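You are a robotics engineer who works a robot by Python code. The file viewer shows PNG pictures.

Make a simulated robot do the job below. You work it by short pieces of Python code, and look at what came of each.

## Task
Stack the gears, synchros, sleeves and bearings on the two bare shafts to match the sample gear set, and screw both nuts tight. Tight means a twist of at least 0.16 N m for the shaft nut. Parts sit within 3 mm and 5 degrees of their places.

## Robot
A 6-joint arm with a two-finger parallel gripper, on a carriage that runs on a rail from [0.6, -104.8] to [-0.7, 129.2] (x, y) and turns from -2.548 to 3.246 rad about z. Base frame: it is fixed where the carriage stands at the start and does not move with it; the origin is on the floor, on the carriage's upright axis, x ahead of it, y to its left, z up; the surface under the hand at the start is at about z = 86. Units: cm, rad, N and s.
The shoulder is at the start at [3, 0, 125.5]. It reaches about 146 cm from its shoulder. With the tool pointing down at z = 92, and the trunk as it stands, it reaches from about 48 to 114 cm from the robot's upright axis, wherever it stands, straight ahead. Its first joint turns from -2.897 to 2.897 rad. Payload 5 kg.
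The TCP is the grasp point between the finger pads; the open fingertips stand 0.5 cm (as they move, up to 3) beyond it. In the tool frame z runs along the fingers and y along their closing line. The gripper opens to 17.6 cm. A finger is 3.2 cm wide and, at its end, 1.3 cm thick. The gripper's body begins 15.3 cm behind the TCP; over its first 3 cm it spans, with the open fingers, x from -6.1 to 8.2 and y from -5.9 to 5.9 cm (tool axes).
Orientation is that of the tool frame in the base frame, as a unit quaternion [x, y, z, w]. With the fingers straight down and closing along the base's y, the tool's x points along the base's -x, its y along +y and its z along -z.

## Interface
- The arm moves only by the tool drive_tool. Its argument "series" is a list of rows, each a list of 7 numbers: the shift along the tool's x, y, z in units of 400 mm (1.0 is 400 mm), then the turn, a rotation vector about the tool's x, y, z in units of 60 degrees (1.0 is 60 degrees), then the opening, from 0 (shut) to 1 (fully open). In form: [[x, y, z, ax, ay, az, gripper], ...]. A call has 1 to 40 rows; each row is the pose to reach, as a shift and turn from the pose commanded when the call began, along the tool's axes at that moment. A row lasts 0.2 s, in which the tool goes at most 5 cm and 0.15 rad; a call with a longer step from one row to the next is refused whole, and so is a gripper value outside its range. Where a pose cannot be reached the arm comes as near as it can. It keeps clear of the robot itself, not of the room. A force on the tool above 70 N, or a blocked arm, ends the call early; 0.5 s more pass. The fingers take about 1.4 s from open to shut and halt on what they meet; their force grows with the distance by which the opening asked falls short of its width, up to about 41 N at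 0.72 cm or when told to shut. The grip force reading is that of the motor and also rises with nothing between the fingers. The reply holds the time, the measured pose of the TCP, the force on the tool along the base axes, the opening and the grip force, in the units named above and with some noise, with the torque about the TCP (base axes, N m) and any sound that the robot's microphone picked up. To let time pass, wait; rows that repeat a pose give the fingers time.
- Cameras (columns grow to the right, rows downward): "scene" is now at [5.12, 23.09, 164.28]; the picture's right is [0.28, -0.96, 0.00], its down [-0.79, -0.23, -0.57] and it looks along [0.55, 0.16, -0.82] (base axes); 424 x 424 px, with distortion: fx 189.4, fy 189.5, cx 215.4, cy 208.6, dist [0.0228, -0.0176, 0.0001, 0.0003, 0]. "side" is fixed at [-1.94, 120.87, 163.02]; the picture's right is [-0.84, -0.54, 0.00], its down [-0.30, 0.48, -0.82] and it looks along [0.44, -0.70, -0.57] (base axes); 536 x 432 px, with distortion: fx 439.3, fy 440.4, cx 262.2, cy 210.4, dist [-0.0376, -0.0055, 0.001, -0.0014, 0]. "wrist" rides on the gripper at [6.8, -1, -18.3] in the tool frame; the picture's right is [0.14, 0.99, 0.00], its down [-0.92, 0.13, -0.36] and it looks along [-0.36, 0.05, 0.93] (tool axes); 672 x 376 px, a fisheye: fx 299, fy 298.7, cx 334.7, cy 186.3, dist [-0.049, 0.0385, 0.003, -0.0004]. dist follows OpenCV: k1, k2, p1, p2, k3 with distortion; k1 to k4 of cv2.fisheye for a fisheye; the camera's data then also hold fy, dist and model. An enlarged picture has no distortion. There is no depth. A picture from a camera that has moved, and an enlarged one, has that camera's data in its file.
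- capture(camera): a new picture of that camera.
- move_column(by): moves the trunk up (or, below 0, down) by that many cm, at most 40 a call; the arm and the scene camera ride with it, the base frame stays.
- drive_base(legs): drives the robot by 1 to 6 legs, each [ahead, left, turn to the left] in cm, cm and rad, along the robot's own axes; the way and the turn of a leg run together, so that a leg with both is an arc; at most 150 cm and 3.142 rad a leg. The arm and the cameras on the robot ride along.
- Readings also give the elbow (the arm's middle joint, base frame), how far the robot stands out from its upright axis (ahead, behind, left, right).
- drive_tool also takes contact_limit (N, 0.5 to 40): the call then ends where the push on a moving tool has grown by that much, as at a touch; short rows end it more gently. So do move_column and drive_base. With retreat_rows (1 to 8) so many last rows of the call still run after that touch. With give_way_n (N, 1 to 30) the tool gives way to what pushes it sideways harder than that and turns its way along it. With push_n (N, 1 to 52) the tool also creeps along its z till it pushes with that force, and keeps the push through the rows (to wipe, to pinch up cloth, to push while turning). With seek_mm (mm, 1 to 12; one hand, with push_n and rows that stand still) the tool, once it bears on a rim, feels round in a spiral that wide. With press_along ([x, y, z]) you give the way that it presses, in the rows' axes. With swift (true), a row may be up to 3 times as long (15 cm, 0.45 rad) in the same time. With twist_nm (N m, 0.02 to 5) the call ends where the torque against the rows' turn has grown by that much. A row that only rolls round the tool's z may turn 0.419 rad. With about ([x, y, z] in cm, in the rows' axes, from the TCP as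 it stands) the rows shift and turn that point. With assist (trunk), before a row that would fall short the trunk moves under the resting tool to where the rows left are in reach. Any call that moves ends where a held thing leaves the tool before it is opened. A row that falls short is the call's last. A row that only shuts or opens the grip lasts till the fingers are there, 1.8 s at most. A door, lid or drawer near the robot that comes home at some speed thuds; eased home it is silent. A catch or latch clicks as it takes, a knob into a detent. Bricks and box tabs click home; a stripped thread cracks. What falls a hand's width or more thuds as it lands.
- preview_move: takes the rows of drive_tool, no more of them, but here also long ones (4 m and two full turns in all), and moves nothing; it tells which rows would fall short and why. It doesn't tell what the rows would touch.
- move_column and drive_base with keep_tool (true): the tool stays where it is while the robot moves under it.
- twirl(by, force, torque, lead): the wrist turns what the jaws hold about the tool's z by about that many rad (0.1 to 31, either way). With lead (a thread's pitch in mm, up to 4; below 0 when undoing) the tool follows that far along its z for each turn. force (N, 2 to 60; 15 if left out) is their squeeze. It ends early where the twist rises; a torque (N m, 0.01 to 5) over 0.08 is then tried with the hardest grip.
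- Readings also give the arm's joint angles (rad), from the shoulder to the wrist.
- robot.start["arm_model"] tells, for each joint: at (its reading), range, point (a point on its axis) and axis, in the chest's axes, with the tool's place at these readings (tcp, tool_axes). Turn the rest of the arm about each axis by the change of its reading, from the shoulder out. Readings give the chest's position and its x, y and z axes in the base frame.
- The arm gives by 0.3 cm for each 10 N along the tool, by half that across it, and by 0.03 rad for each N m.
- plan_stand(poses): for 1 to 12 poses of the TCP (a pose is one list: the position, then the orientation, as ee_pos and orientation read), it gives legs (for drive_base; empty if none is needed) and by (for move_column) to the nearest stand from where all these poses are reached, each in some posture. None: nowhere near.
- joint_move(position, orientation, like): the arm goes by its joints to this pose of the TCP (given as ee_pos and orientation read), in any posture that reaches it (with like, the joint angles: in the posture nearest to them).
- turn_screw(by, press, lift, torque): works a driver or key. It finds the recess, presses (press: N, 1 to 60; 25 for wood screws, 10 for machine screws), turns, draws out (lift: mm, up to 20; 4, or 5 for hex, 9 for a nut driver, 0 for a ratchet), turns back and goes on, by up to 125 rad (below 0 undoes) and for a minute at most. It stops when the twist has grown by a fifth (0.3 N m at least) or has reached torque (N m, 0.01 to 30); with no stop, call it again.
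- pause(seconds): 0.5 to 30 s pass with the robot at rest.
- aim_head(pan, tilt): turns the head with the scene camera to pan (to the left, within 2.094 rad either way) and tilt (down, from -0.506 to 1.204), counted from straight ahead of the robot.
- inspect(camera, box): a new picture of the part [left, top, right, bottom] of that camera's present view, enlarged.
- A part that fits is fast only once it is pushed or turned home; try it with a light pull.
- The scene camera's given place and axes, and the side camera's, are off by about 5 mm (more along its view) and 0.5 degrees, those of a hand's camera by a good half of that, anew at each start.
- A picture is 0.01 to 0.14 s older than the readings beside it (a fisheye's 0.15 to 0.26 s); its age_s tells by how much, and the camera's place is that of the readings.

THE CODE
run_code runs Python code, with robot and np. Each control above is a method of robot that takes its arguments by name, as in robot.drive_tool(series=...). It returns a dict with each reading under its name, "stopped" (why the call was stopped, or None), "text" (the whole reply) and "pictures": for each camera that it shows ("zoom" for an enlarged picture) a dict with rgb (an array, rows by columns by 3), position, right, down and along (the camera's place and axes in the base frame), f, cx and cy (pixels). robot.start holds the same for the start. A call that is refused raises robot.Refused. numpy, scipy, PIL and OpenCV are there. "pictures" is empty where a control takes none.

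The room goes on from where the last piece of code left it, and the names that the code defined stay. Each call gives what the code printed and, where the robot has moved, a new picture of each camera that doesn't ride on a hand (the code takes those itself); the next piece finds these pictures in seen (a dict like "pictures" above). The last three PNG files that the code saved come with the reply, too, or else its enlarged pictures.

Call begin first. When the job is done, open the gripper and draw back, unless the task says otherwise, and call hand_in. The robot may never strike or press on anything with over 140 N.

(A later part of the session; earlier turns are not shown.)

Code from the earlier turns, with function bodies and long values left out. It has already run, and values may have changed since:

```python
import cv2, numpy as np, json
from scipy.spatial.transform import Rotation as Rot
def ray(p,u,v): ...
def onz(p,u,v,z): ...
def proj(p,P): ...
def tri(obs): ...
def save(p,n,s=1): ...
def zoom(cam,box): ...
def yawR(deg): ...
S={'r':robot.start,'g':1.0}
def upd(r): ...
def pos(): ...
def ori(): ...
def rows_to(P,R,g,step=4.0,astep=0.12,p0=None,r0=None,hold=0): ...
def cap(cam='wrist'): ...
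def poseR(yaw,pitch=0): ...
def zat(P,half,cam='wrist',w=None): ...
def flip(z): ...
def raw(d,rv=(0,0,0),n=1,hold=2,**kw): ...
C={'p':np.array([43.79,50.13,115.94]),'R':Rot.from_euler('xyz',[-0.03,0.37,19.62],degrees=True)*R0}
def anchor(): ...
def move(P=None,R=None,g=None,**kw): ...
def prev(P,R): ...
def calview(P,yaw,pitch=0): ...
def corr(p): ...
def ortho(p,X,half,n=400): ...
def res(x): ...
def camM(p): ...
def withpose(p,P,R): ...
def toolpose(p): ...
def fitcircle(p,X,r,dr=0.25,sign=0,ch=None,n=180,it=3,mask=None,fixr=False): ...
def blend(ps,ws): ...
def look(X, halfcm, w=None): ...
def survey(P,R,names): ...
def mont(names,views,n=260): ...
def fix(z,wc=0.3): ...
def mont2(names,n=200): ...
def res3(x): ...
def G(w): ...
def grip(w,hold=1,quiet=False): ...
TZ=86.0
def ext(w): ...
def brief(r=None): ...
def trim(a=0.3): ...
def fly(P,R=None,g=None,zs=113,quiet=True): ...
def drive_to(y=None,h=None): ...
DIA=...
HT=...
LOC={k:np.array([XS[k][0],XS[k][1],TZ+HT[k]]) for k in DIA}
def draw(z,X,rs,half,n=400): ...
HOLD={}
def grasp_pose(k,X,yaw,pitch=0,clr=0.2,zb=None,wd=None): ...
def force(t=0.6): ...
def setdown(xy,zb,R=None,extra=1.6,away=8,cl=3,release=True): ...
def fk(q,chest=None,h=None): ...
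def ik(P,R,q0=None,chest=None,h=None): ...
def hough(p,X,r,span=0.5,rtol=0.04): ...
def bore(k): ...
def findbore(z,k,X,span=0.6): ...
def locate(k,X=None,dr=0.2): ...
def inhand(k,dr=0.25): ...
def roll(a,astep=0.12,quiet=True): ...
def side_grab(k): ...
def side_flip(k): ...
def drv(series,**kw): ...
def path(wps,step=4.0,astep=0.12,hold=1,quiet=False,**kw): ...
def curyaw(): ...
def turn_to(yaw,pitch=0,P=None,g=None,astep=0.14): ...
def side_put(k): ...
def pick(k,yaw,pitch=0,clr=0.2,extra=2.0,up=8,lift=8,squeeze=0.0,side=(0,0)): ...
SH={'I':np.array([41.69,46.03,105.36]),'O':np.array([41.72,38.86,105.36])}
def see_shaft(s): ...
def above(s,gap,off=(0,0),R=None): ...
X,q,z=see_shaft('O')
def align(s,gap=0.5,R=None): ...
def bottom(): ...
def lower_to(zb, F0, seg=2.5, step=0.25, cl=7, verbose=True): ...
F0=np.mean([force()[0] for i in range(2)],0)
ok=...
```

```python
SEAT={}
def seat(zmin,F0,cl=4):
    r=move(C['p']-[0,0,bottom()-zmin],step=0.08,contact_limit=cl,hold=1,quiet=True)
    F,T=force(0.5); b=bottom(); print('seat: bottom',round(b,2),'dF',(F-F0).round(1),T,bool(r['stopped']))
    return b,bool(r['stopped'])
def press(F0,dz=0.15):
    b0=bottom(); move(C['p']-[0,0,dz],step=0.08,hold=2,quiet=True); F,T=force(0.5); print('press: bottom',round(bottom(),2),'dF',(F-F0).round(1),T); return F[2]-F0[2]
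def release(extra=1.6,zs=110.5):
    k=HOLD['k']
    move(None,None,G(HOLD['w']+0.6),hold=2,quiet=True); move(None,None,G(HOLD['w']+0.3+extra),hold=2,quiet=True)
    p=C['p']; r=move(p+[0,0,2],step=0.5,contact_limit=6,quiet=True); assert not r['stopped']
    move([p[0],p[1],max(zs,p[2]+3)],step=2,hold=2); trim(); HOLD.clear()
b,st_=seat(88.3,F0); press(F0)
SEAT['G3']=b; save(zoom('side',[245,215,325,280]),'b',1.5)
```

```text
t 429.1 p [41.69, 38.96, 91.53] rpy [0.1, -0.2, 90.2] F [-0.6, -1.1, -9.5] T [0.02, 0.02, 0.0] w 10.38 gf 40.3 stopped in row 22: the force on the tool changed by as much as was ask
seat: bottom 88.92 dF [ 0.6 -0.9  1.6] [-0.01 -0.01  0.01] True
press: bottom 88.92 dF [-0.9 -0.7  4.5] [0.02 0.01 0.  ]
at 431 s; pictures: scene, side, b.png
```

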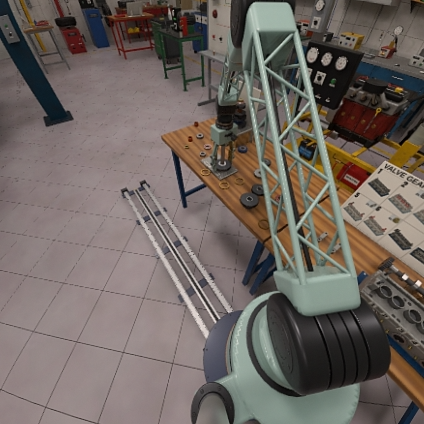

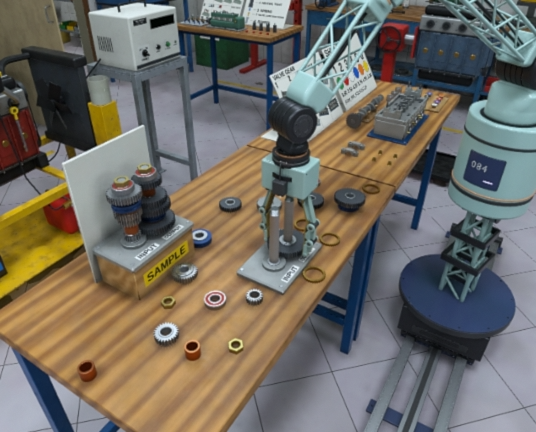

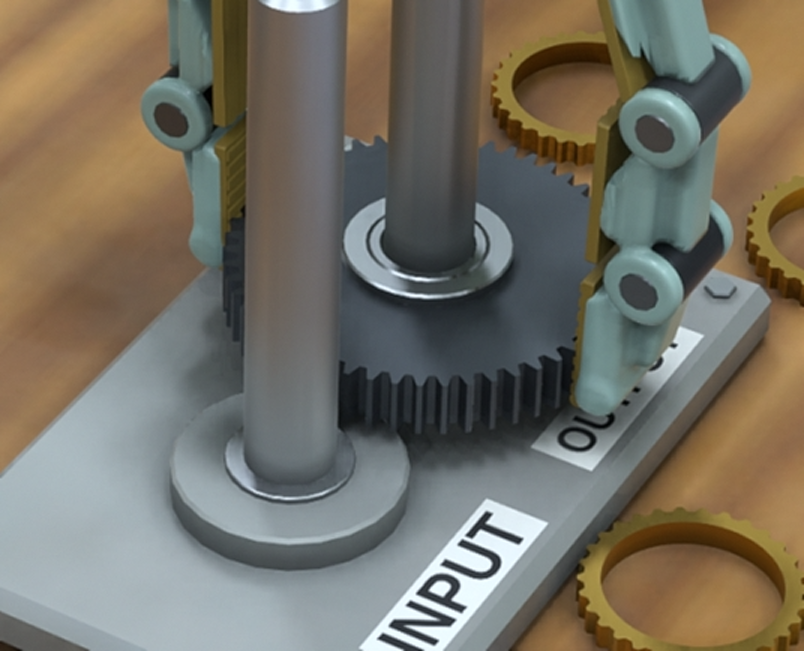

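```python
release()
move(C['p']+[0,0,3],quiet=True)
def drive_keep(y,h=None):
    r=S['r']; cy=r['chest position'][1]; ax=r['chest axes'][0]; ch=np.arctan2(ax[1],ax[0]); legs=[]
    if y is not None and abs(y-cy)>1:
        d=np.array([-1.3/234,1])*(y-cy); legs.append([float(d[0]*np.cos(ch)+d[1]*np.sin(ch)),float(-d[0]*np.sin(ch)+d[1]*np.cos(ch)),0.0])
    if h is not None and abs(h-ch)>0.02: legs.append([0.0,0.0,float(h-ch)])
    if legs:
        r=upd(robot.drive_base(legs=legs,keep_tool=True)); brief(r); upd(robot.pause(seconds=0.5)); anchor(); print(r['chest position'],r['robot x, y, heading'])
drive_keep(-14,1.1)
move([41.7,44,112],yawR(90),hold=3); upd(robot.pause(seconds=0.5)); trim()
zG=look([41.7,38.86,90.6],6); TEETH={'G3':zG}; save(ortho(zG,[41.72,38.86,90.6],6,800),'a')
DIA['g3']=4.3
fly([39.93,58.03,104],yawR(90),G(6.5),zs=112)
pick('g3',90,0); save(S['im'],'b')
```

```text
t 437.5 p [41.87, 38.86, 110.53] rpy [0.1, -0.2, 90.2] F [-0.1, 0.6, 0.7] T [0.02, -0.03, 0.04] w 12.27 gf 0.0 
t 447.0 p [41.96, 38.76, 113.56] rpy [0.2, 0.3, 89.9] F [1.3, -0.3, -1.1] T [0.01, 0.05, 0.0] w 12.24 gf 0.1 
[0.01, -13.87, 125.43] [0.08, -13.92, 1.098]
t 448.7 p [41.69, 44.02, 112.06] rpy [-0.0, 0.3, 89.8] F [-0.8, -1.0, -0.4] T [0.0, 0.0, 0.0] w 12.24 gf 0.0 
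locate g3 [39.82 58.15 87.8 ] r 1.233 q 0.88 moved [-0.11  0.13]
locate g3 [39.84 58.07 87.8 ] r 1.231 q 0.99 moved [ 0.02 -0.08]
locate g3 [39.82 58.16 87.8 ] r 1.242 q 0.66 moved [-0.    0.05]
t 460.4 p [39.87, 58.03, 89.35] rpy [0.1, -0.1, 89.9] F [0.2, -0.5, 0.0] T [-0.03, 0.04, -0.02] w 3.61 gf 39.8 
t 462.5 p [39.84, 58.07, 97.28] rpy [0.1, -0.1, 89.9] F [0.0, -1.1, -1.6] T [-0.02, 0.0, -0.01] w 3.61 gf 39.6 
inhand g3 [-0.17  0.04  1.48] shift [-0.14  0.02  0.  ] r 1.284 q 0.88
at 463 s; pictures: scene, side, a.png, b.png
```

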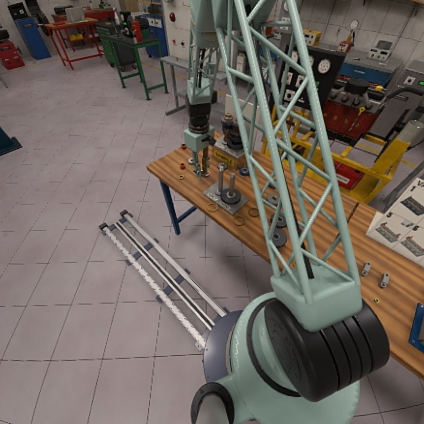

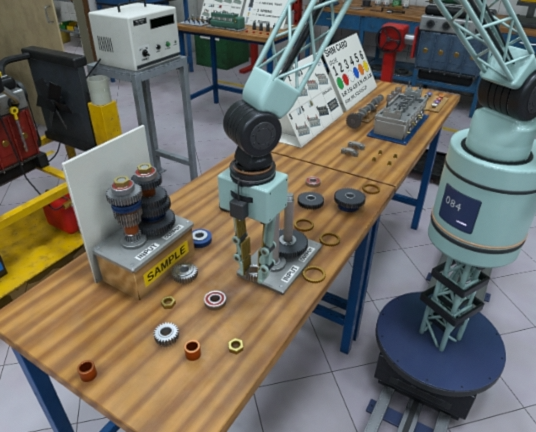

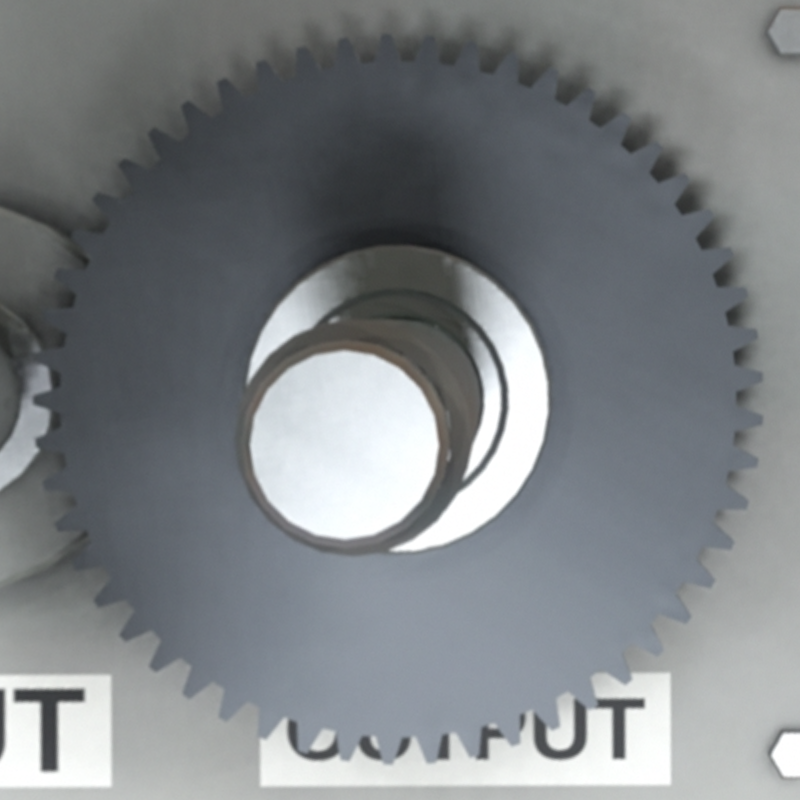

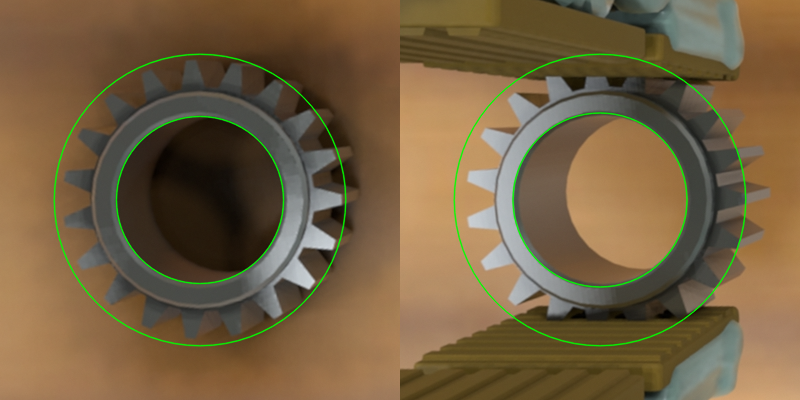

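```python
def teeth(z,X,rtip,N=None,zoff=0):
    X=np.array(X,float)+[0,0,zoff]; th=np.linspace(0,2*np.pi,1440,endpoint=False); im=cv2.GaussianBlur(z['rgb'],(0,0),0.8).astype(np.float32)
    def ring(r):
        uv=proj(z,np.stack([X[0]+r*np.cos(th),X[1]+r*np.sin(th),np.full_like(th,X[2])],1)).astype(np.float32)
        return cv2.remap(im,uv[None,:,0].copy(),uv[None,:,1].copy(),cv2.INTER_LINEAR)[0]
    base=ring(rtip-0.46)
    d=np.mean([np.minimum(np.linalg.norm(ring(rtip-o)-base,axis=1),25) for o in (0.14,0.2,0.26)],0)
    f=np.fft.rfft(-d)/len(th)
    if N is None: N=int(np.abs(f[12:70]).argmax()+12)
    ph=-np.angle(f[N])/N
    half=rtip+0.5; n=600; o=ortho(z,X,half,n)
    for i in range(N):
        a=ph+2*np.pi*i/N; x,y=(rtip-0.15)*np.cos(a),(rtip-0.15)*np.sin(a)
        cv2.circle(o,(int(round((n-1)/2-y/half*n/2)),int(round((n-1)/2-x/half*n/2))),2,(255,0,0),-1)
    print('teeth N',N,'phase deg',round(np.degrees(ph),2),'amp',round(abs(f[N]),2)); return N,ph,o
NG3,pG3,o1=teeth(zG,[41.72,38.86,90.6],5.42)
fly(above('I',2.5,(0,4.4),yawR(90)),yawR(90),zs=112)
c,q=inhand('g3'); z=S['z']; B=z['tp']+z['tR'].apply(c)
Ng3,pg3,o2=teeth(z,B,2.05,zoff=-0.15); save(np.hstack([o1,o2]),'a')
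def meshturn(Nf,pf,Nh,ph,held):
    # turn (deg, about +z) the held gear needs so that it meshes with the one already there
    v=SH['I']-SH['O']; tO=np.arctan2(v[1],v[0]); tf,th_=(tO,tO+np.pi) if held=='I' else (tO+np.pi,tO)
    e=np.pi-Nf*(pf-tf)-Nh*(ph-th_); e=(e+np.pi)%(2*np.pi)-np.pi; return float(np.degrees(e/Nh))
dy=meshturn(NG3,pG3,Ng3,pg3,'I'); print('turn',dy)
```

```text
teeth N 53 phase deg 1.88 amp 5.2
inhand g3 [-0.13  0.03  1.48] shift [ 0.05 -0.01 -0.  ] r 1.245 q 0.83
teeth N 20 phase deg 8.87 amp 0.58
turn 0.5277554657087966
at 466 s; pictures: scene, side, a.png
```

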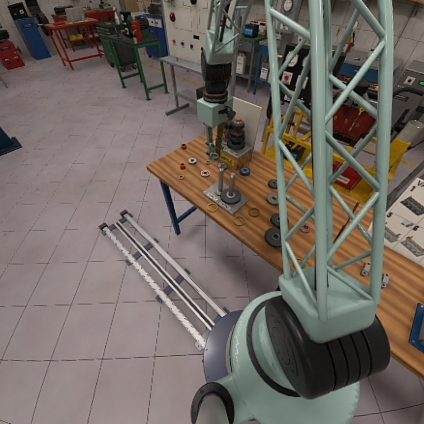

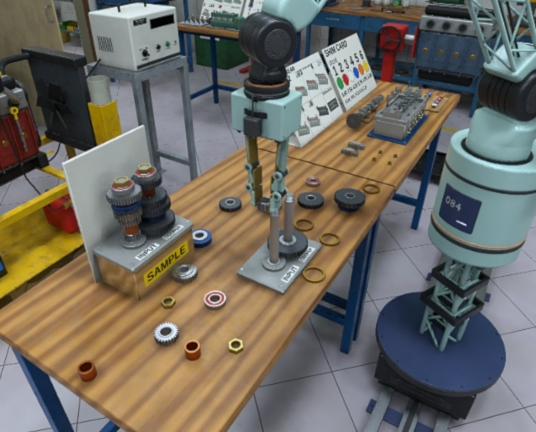

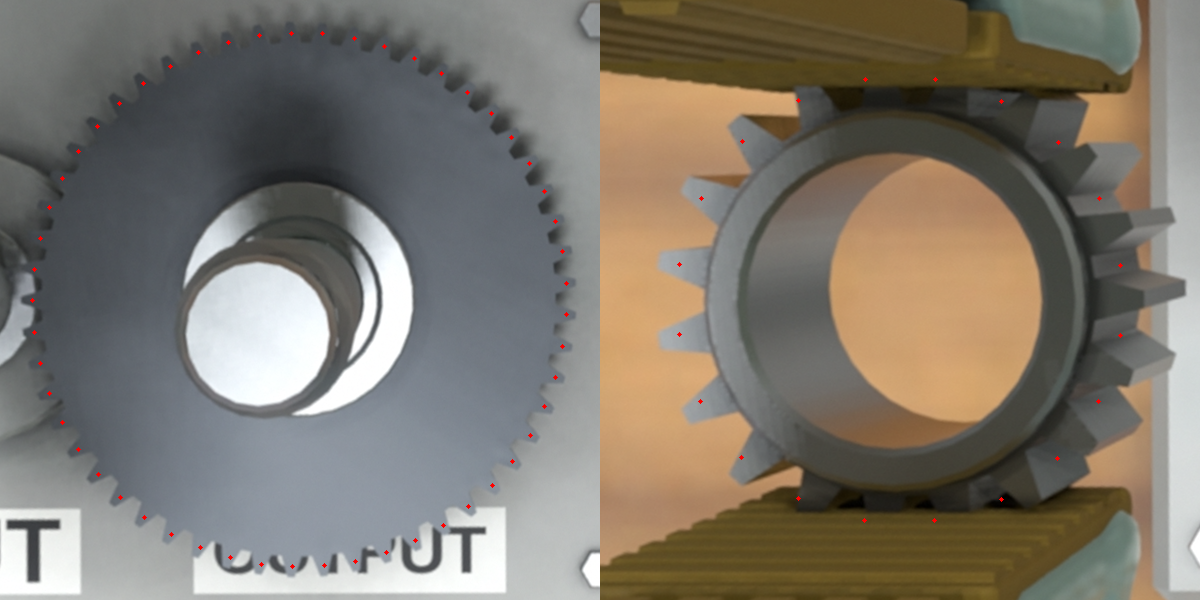

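```python
NT=dict(G3=53,g3=19,G1=46,g2=26,G4=41,g4=31,g1=37,G2=35)
Ng3,pg3,o2=teeth(z,B,2.05,19,zoff=-0.15); dy=meshturn(NG3,pG3,19,pg3,'I'); print('turn',dy)
align('I'); save(np.hstack([S['im'],cv2.resize(o2,(400,400))]),'a')
F0=np.mean([force()[0] for i in range(2)],0); print(F0)
ok=lower_to(102.5,F0,seg=1.2,step=0.12)
if ok: ok=lower_to(91.2,F0,seg=3)
print(ok)
if ok: b,st_=seat(89.9,F0,cl=3)
save(zoom('side',[245,215,325,280]),'b',1.5); save(zoom('wrist',[270,80,410,220]),'c',1.2)
```

```text
teeth N 19 phase deg 3.56 amp 0.49
turn -7.898242497226412
inhand g3 [-0.13  0.03  1.48] shift [ 0.05 -0.01  0.  ] r 1.244 q 0.83
shaft I [ 41.68  46.08 105.36] r 0.886 q 0.96 d [-0.01  0.05]
t 469.3 p [41.72, 45.9, 109.29] rpy [-0.1, -0.1, 89.9] F [0.3, 0.2, -0.7] T [-0.03, -0.02, 0.02] w 3.61 gf 39.9 
bore [ 41.69  46.07 107.76] minus shaft [0.   0.04 2.4 ]
[-0.25  0.35 -1.1 ]
  bottom 104.62 dF [-0.4 -1.6  0.7] T [-0.02  0.01  0.01] 
  bottom 103.6 dF [-1.   1.   2.3] T [0.06 0.02 0.02] 
  bottom 102.49 dF [1.  2.4 1. ] T [0.05 0.01 0.01] 
  bottom 99.46 dF [-1.2  2.2 -0.3] T [ 0.04  0.   -0.02] 
  bottom 96.39 dF [ 0.  -0.  -0.1] T [0.02 0.01 0.  ] 
  bottom 93.41 dF [ 0.8 -0.1  0. ] T [0.04 0.01 0.03] 
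  bottom 91.13 dF [-1.   0.8 -0.4] T [ 0.05 -0.02  0.02] 
True
seat: bottom 89.9 dF [-2.8  1.6  0.7] [ 0.05  0.07 -0.04] False
at 499 s; pictures: scene, side, a.png, b.png, c.png
```

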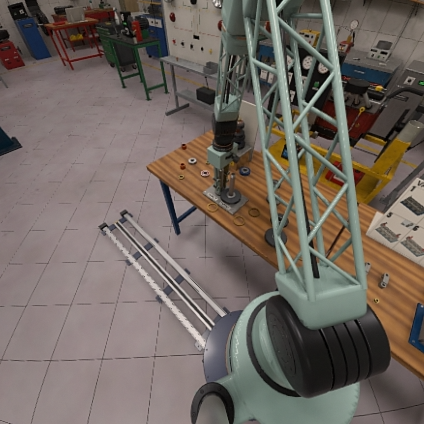

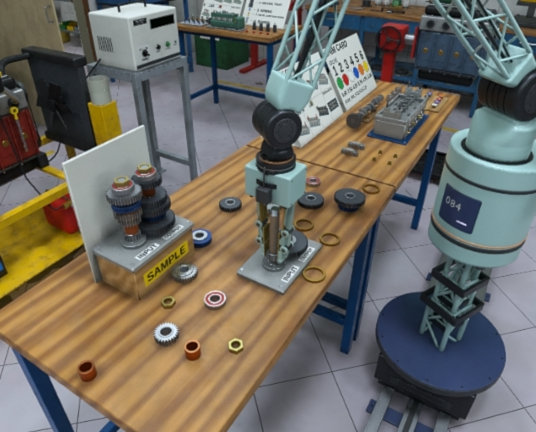

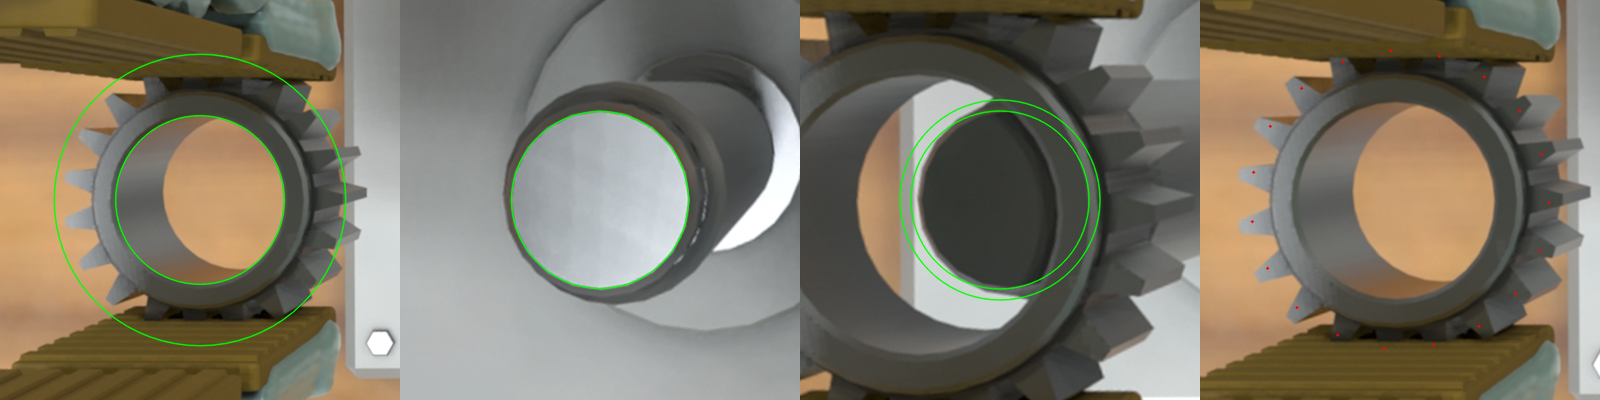

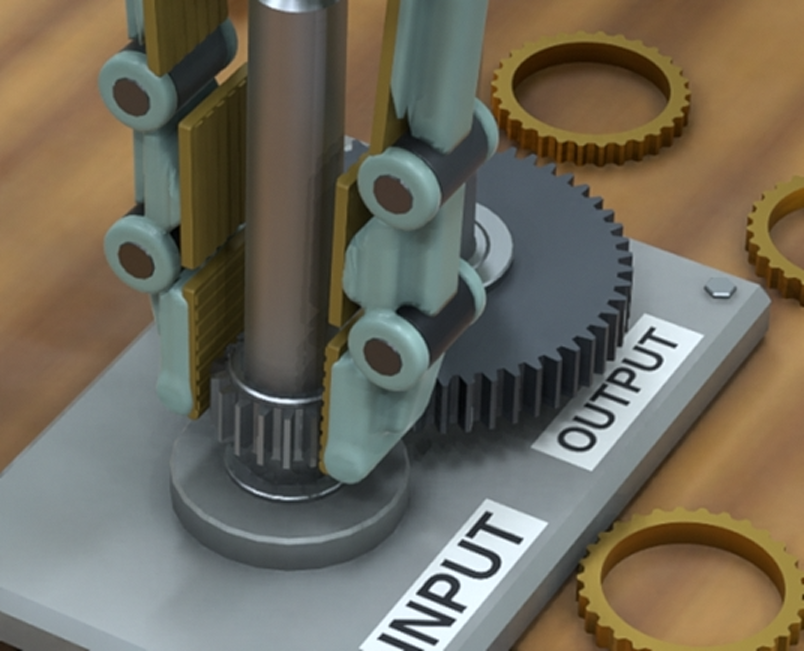

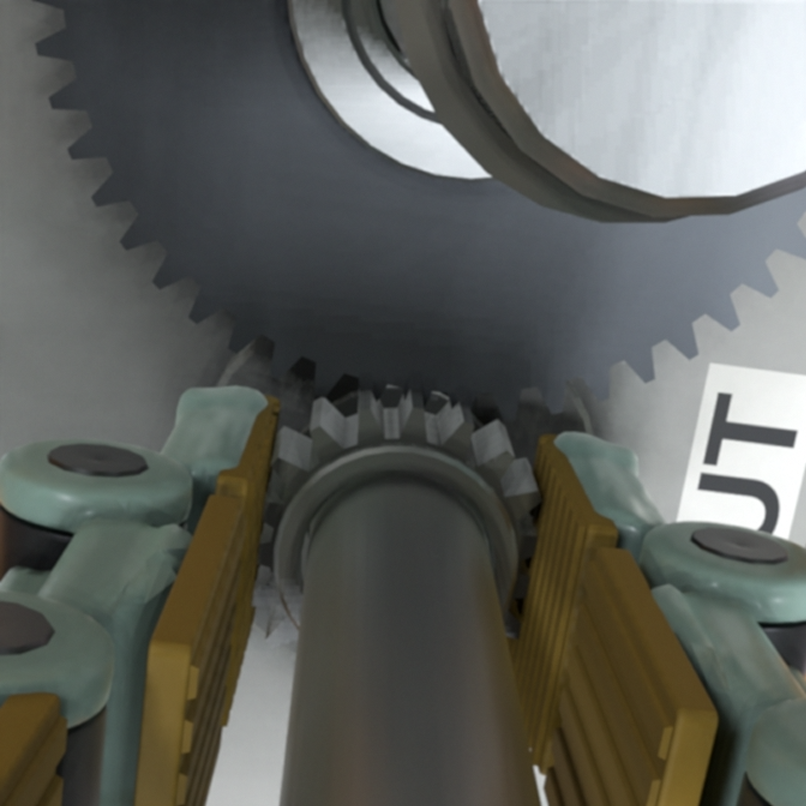

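```python
def spin(deg,**kw):
    Rz=Rot.from_euler('z',deg,degrees=True); B=C['p']+C['R'].apply(HOLD['c']); R=Rz*C['R']
    return move(B-R.apply(HOLD['c']),R,astep=0.03,hold=2,**kw)
move(C['p']+[-0.03,0.02,0],quiet=True)
spin(-8.3,contact_limit=8); print(force())
save(zoom('wrist',[300,120,380,200]),'a',1.2)
b,st_=seat(88.5,F0); press(F0); SEAT['g3']=b
release(extra=1.2)
move([41.7,47,112],yawR(90),hold=3); upd(robot.pause(seconds=0.5)); trim()
z=look([41.7,43.5,90.6],3); save(ortho(z,[41.7,43.5,90.6],3,700),'b'); save(zoom('side',[245,215,325,280]),'c',1.5)
```

```text
t 500.6 p [41.71, 46.02, 93.22] rpy [-0.1, -0.2, 82.0] F [1.6, -1.2, -0.8] T [0.0, -0.01, 0.0] w 3.61 gf 40.3 
(array([ 0.8, -0.7, -0.9]), array([-0.03,  0.01, -0.02]))
t 505.1 p [41.78, 46.08, 92.13] rpy [-0.1, -0.2, 82.0] F [0.7, 0.9, 0.4] T [0.01, 0.02, 0.0] w 3.61 gf 39.8 stopped in row 17: the force on the tool changed by as much as was ask
seat: bottom 88.85 dF [ 1.  -0.6  1.3] [0.04 0.01 0.01] True
press: bottom 88.85 dF [-1.4 -1.4  3.7] [-0.02  0.06  0.04]
t 513.0 p [41.79, 45.92, 110.62] rpy [0.1, -0.1, 81.4] F [-0.3, -0.5, 0.2] T [-0.01, 0.01, 0.0] w 5.11 gf 0.0 
t 514.1 p [41.8, 46.7, 112.04] rpy [-0.0, -0.2, 90.3] F [0.2, -0.5, -0.2] T [0.02, 0.0, -0.01] w 5.11 gf 0.1
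at 515 s; pictures: scene, side, a.png, b.png, c.png
```

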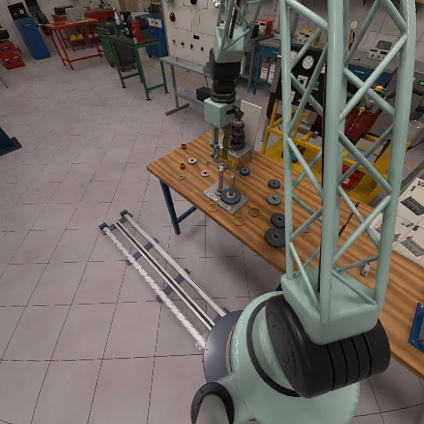

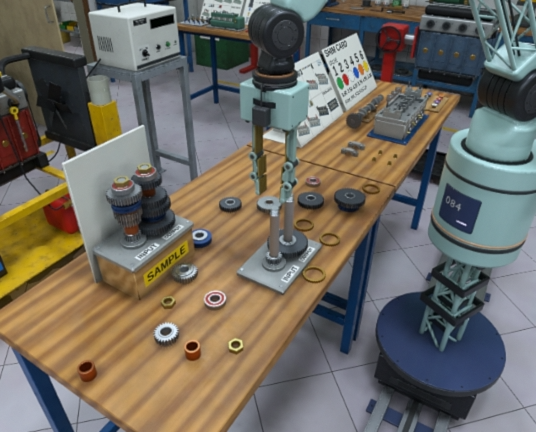

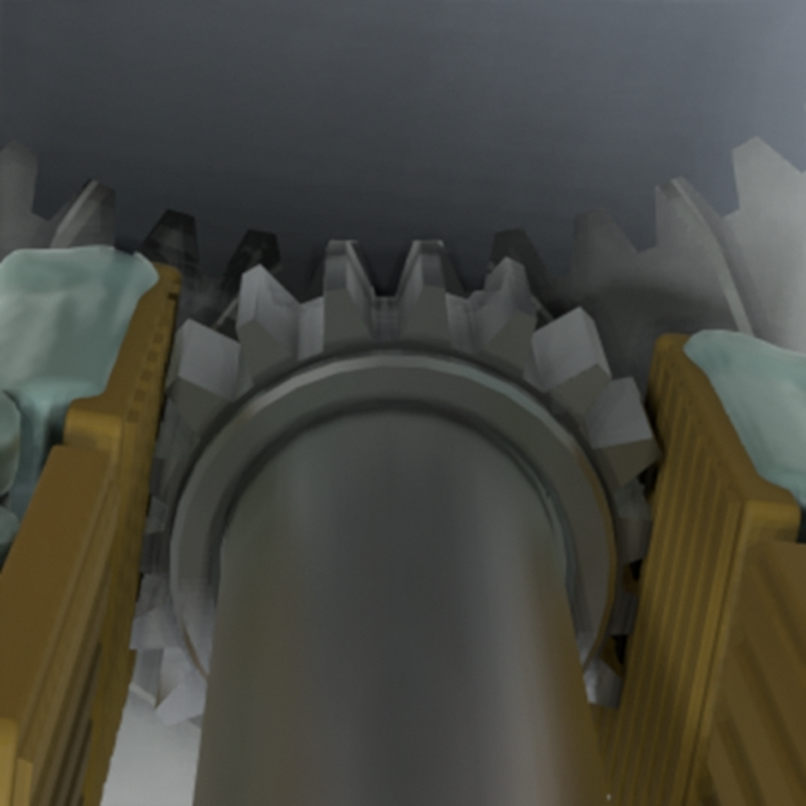

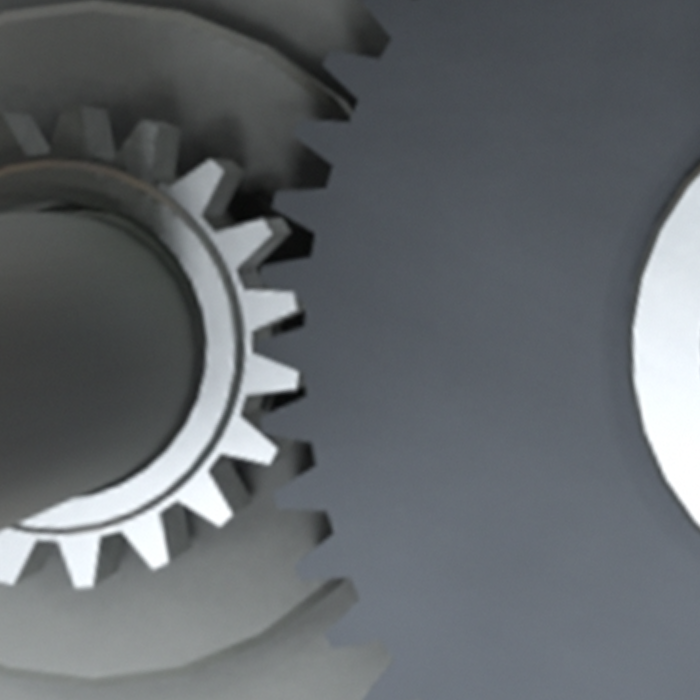

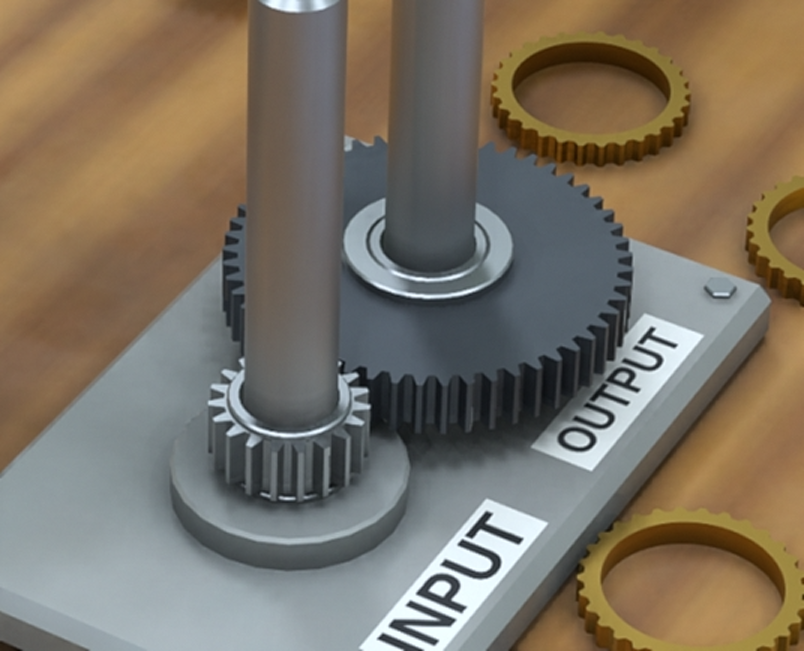

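```python
def install(s,zseat,extra=1.2,mesh=None):
    k=HOLD['k']; R=C['R']
    fly(above(s,2.5,(0,DIA[k]/2+2.2),R),R,zs=max(112,above(s,2.5)[2]))
    align(s); im=S['im']
    F0=np.mean([force()[0] for i in range(2)],0); S['F0']=F0
    ok=lower_to(max(102.5,zseat+0.8),F0,seg=1.2,step=0.12)
    if ok: ok=lower_to(zseat+0.8,F0,seg=3)
    if not ok: raise RuntimeError('stuck on the way down')
    b,st_=seat(zseat-0.5,F0); f=press(F0); SEAT[k]=b
    print('expected',zseat,'got',round(b,2))
    if abs(b-zseat)>0.3 or not st_: raise RuntimeError('seat height off')
    release(extra=extra)
def sideshot(n='c'): save(zoom('side',[235,190,335,285]),n,1.5)
fly([42.25,78.18,104],yawR(90),G(5.5),zs=112)
pick('slv2',90,0,clr=0.6); save(S['im'],'a')
install('I',88.9+1.8); save(S['im'],'b'); sideshot()
```

```text
locate slv2 [42.15 78.16 89.  ] r 1.24 q 0.91 moved [-0.1  -0.03]
locate slv2 [42.19 78.2  89.  ] r 1.278 q 0.91 moved [0.04 0.05]
locate slv2 [42.18 78.17 89.  ] r 1.273 q 1.01 moved [ 0.01 -0.01]
t 527.2 p [42.26, 78.18, 89.72] rpy [-0.2, -0.2, 90.0] F [-0.1, 0.3, -0.6] T [-0.01, 0.03, 0.0] w 3.26 gf 40.7 
t 529.5 p [42.21, 78.14, 97.53] rpy [-0.2, -0.2, 90.0] F [-0.7, -0.3, -1.6] T [0.01, -0.01, 0.0] w 3.26 gf 41.1 
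inhand slv2 [ 0.03 -0.    0.67] shift [ 0.03 -0.05  0.  ] r 1.253 q 0.98
inhand slv2 [ 0.06 -0.    0.67] shift [ 0.04 -0.   -0.  ] r 1.215 q 0.92
shaft I [ 41.63  46.02 105.36] r 0.885 q 0.84 d [-0.06 -0.01]
t 536.8 p [41.69, 46.08, 109.6] rpy [-0.1, -0.1, 90.2] F [-0.3, -0.6, -0.6] T [-0.01, -0.01, -0.01] w 3.26 gf 40.5 
bore [ 41.69  46.08 108.93] minus shaft [0.   0.05 3.57]
  bottom 104.7 dF [-0.   0.8  0.4] T [0.01 0.02 0.  ] 
  bottom 103.78 dF [-0.6 -2.2  3.4] T [-0.14  0.02  0.02] 
  bottom 102.35 dF [-0.2 -0.6 -0.1] T [ 0.02  0.01 -0.02] 
  bottom 99.52 dF [-0.4 -6.1  0.8] T [-0.06  0.02 -0.01] 
  bottom 96.25 dF [ 0.6  0.  -0.1] T [-0.01  0.01  0.03] 
  bottom 93.32 dF [-0.6 -0.1  1.2] T [-0.03  0.04  0.02] 
  bottom 91.49 dF [-0.2  2.8 -0.1] T [ 0.11  0.   -0.01] 
t 563.3 p [41.68, 46.06, 94.69] rpy [-0.2, 0.0, 90.2] F [-0.1, -0.2, 0.7] T [0.0, 0.03, -0.01] w 3.26 gf 40.6 stopped in row 8: the force on the tool changed by as much as was aske
seat: bottom 91.02 dF [-0.2  0.3  0.7] [0.   0.   0.02] True
press: bottom 91.02 dF [ 0.2 -3.4  4.2] [-0.02 -0.03 -0.01]
expected 90.7 got 91.02
Traceback (most recent call last):
  File "code49", line 17, in <module>
    install('I',88.9+1.8); save(S['im'],'b'); sideshot()
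    ~~~~~~~^^^^^^^^^^^^^^
  File "code49", line 12, in install
    if abs(b-zseat)>0.3 or not st_: raise RuntimeError('seat height off')
                                    ^^^^^^^^^^^^^^^^^^^^^^^^^^^^^^^^^^^^^
RuntimeError: seat height off
at 565 s; pictures: scene, side, a.png
```

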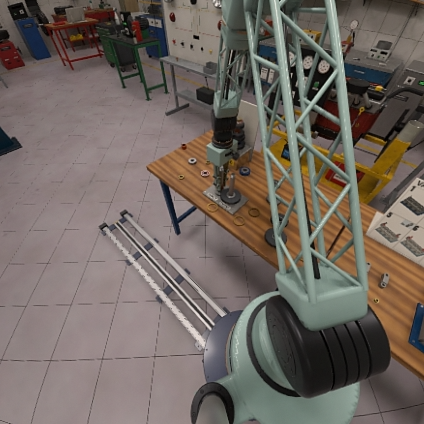

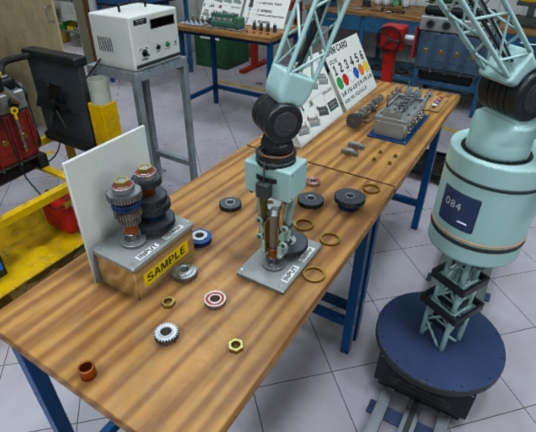

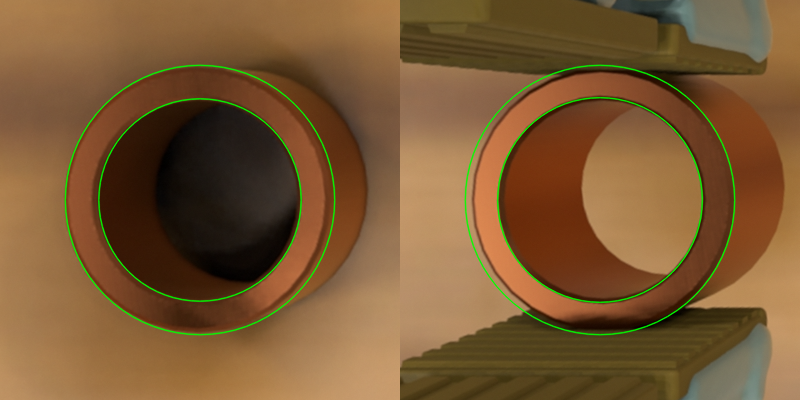

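```python
save(zoom('side',[255,235,295,275]),'a',2); save(zoom('wrist',[290,110,390,210]),'b',1.2)
print(C['p'],pos(),HOLD['c'])
```

```text
[41.7167012  46.05367823 94.53951628] [41.7  46.09 94.69] [ 0.06480397 -0.00206782  0.6699742 ]
at 565 s; pictures: a.png, b.png
```

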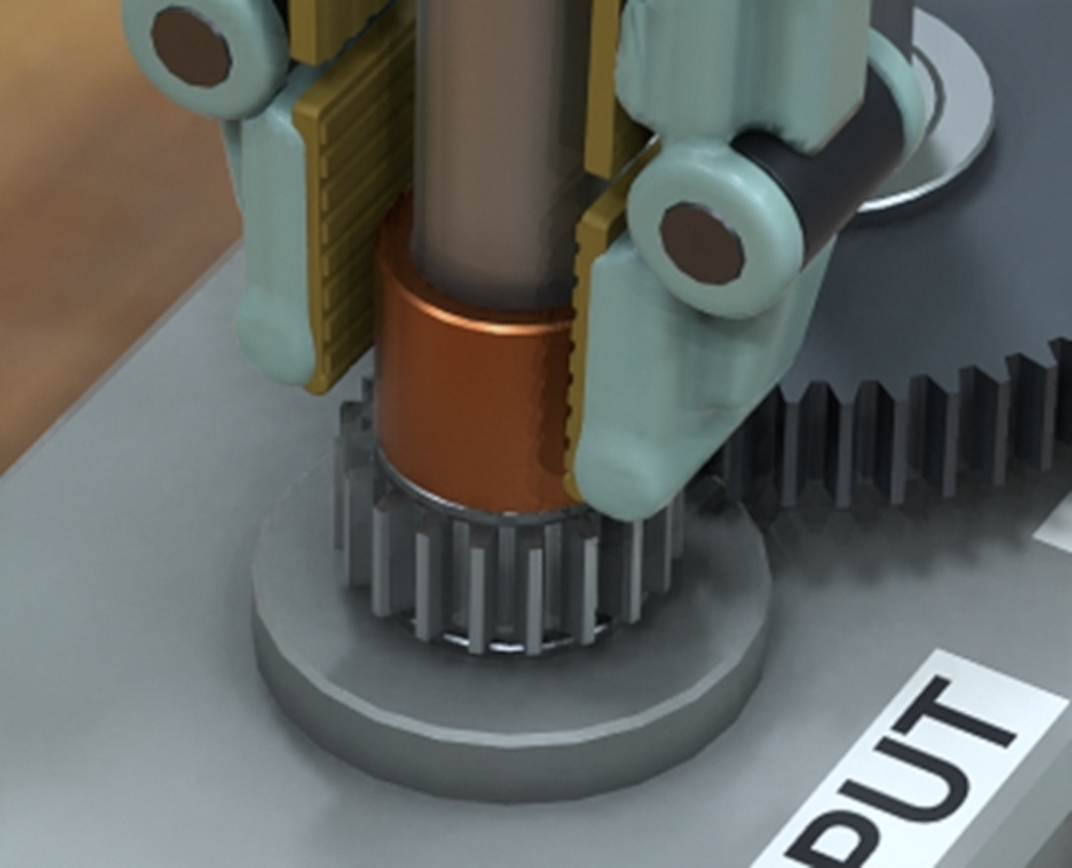

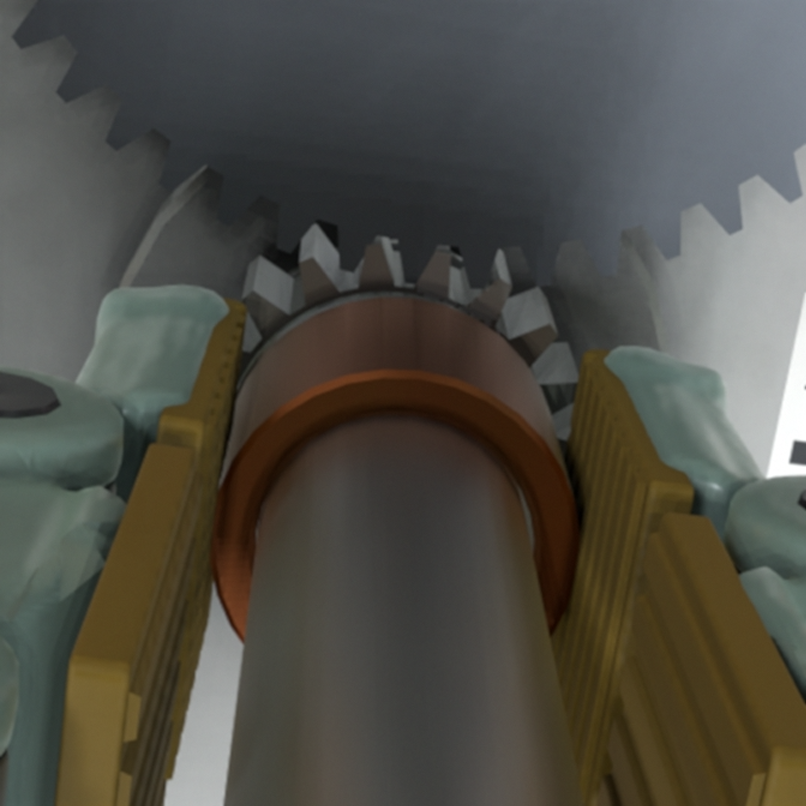

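```python
release(extra=1.2)
HT.update(g2=1.95,G2=1.95,G4=1.95,g3=1.95,g1=2.2,G1=2.2,g4=2.2,G3=2.2,hub1=2.35,hub2=2.35,brg1=1.25,brg2=1.25,r1=0.7,r2=0.7,r3=0.7,r4=0.7)
for k in ('g2','G2','G4','g1','g4','hub1','brg1','brg2','r1','r2','r3','r4'): LOC[k][2]=TZ+HT[k]
DIA.update(g2=5.5,G4=8.5,g4=6.5,G2=7.3)
move([38,44,113],quiet=True); turn_to(0,0,P=[31.8,42.55,113],g=G(7.8))
pick('r1',0,0,clr=0.12,side=(-1,0)); save(S['im'],'a'); save(zoom('side',[270,200,360,295]),'b',1.5)
```

```text
t 570.9 p [41.69, 46.06, 110.58] rpy [-0.2, -0.1, 90.2] F [0.1, 0.4, 0.1] T [-0.05, 0.01, 0.01] w 4.74 gf 0.1 
locate r1 [31.88 42.59 86.7 ] r 2.356 q 0.78 moved [0.07 0.04]
locate r1 [31.77 42.62 86.7 ] r 2.354 q 0.95 moved [-0.11  0.03]
locate r1 [31.75 42.55 86.7 ] r 2.34 q 0.92 moved [-0.07 -0.06]
t 584.5 p [31.79, 42.61, 88.99] rpy [-0.1, -0.2, -0.1] F [-0.2, -0.1, -0.9] T [0.01, -0.01, 0.0] w 5.74 gf 40.3 
t 586.6 p [30.85, 42.49, 97.02] rpy [-0.2, -0.2, -0.1] F [-0.1, -0.1, -0.2] T [-0.05, 0.05, 0.02] w 5.74 gf 40.5 
inhand r1 [0.03 0.01 2.35] shift [ 0.04  0.01 -0.  ] r 2.348 q 0.99
at 587 s; pictures: scene, side, a.png, b.png
```

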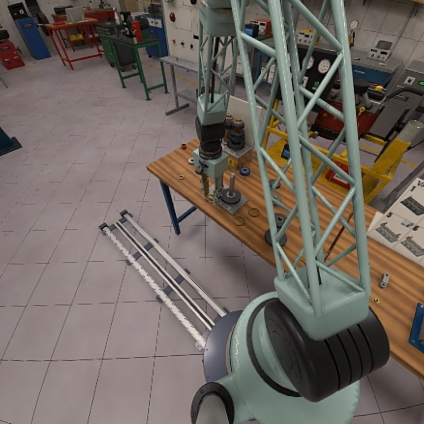

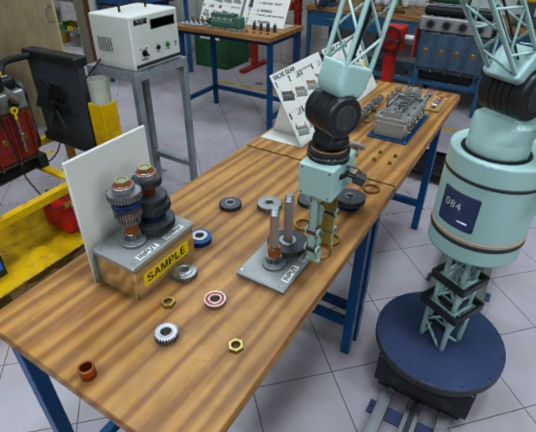

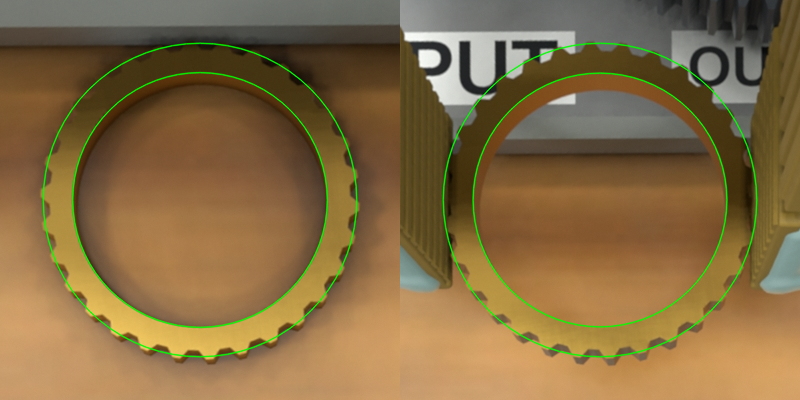

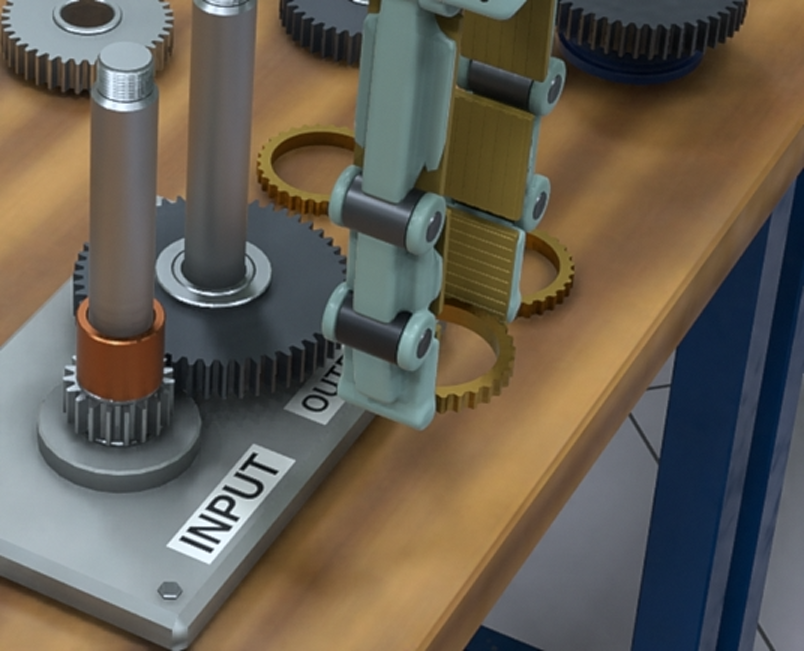

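```python
z=S['z']; B=z['tp']+z['tR'].apply(HOLD['c'])
print('lower edge',fitcircle(z,B-[0,0,0.7],2.35,dr=0.12,mask=lambda t:np.cos(t)>0.1,fixr=False))
def ring_down(s,zface,zboss):
    k=HOLD['k']
    move(C['p']*[1,1,0]+[0,0,112],step=3,quiet=True); turn_to(90,0,P=above(s,3.5,(0,0),yawR(90)))
    c,q=inhand(k); HOLD['c']=c
    P=above(s,0); F0=np.mean([force()[0] for i in range(2)],0); S['F0']=F0
    r=move([P[0],P[1],P[2]-SH[s][2]+zboss+0.4],step=0.5,contact_limit=5,hold=3); assert not r['stopped']
    for it in range(3):
        upd(robot.pause(seconds=0.5)); w=fix(cap()); B=w['tp']+w['tR'].apply(HOLD['c']); z=look(B,3.6,w)
        Bf,r_,q=findbore(z,k,B,0.3)
        Xc=np.array([SH[s][0],SH[s][1],zboss])
        # the shaft itself, at the boss's height: silhouette of the boss where it shows through the ring
        Xb,rb,qb=fitcircle(z,Xc,RB,dr=0.15,mask=lambda t:np.abs(np.sin(t)-0.1)<2,fixr=True)
        print('ring',Bf.round(2),round(q,2),'boss',Xb.round(2),round(qb,2),'d',(Xb-Bf)[:2].round(2))
        S['im']=np.hstack([draw(z,Bf,[r_],3.2,600),draw(z,Xb,[rb,1.6,1.25],3.2,600)]); S['z']=z
        break
    return Xb-Bf
RB=2.25
d=ring_down('O',90.75,91.15); save(S['im'],'a'); sideshot()
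```

```text
lower edge (array([30.74186944, 42.51625936, 94.00862321]), np.float64(2.342157550993139), 0.46111111111111114)
inhand r1 [0.03 0.01 2.35] shift [ 0.01 -0.    0.  ] r 2.346 q 0.92
t 601.1 p [41.8, 38.96, 94.5] rpy [-0.1, 0.2, 89.7] F [1.4, 0.0, -0.7] T [0.02, -0.02, -0.03] w 5.74 gf 40.5 
ring [41.69 38.87 92.11] 0.68 boss [41.73 38.95 91.15] 0.39 d [0.04 0.08]
at 602 s; pictures: scene, side, a.png, c.png
```

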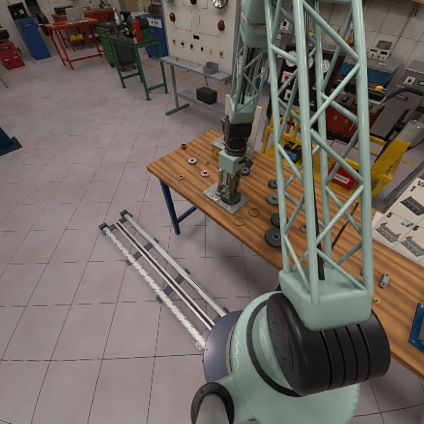

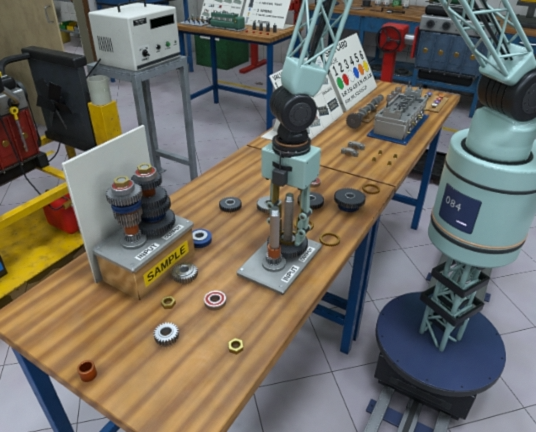

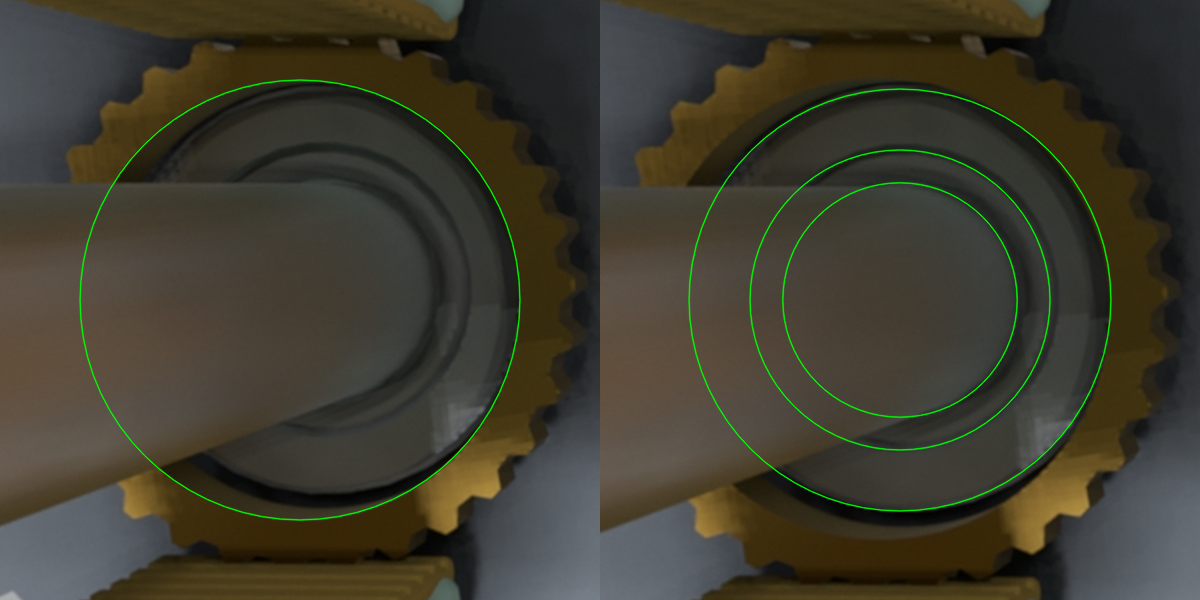

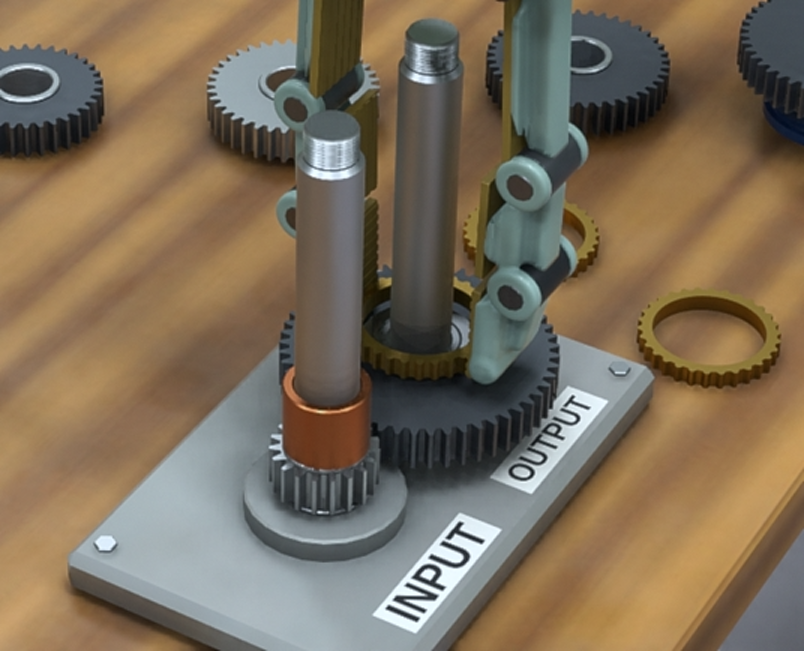

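```python
move(C['p']+[0.05,0.05,0],hold=2,quiet=True)
F0=S['F0']; b,st_=seat(90.3,F0,cl=3); press(F0,0.1); SEAT['r1']=b
w=fix(cap()); B=w['tp']+w['tR'].apply(HOLD['c']); z=look(B,3.6,w); save(ortho(z,B,3.2,700),'a'); save(zoom('side',[268,222,308,262]),'b',1.5)
```

```text
t 605.1 p [41.8, 38.85, 93.92] rpy [0.0, 0.0, 90.2] F [0.6, 0.5, -0.1] T [0.02, 0.02, 0.0] w 5.74 gf 40.3 stopped in row 11: the force on the tool changed by as much as was ask
seat: bottom 90.87 dF [ 0.  -0.6  1.2] [-0.06 -0.01  0.01] True
press: bottom 90.87 dF [-0.6 -0.   2.8] [ 0.02  0.03 -0.01]
at 607 s; pictures: scene, side, a.png, b.png
```

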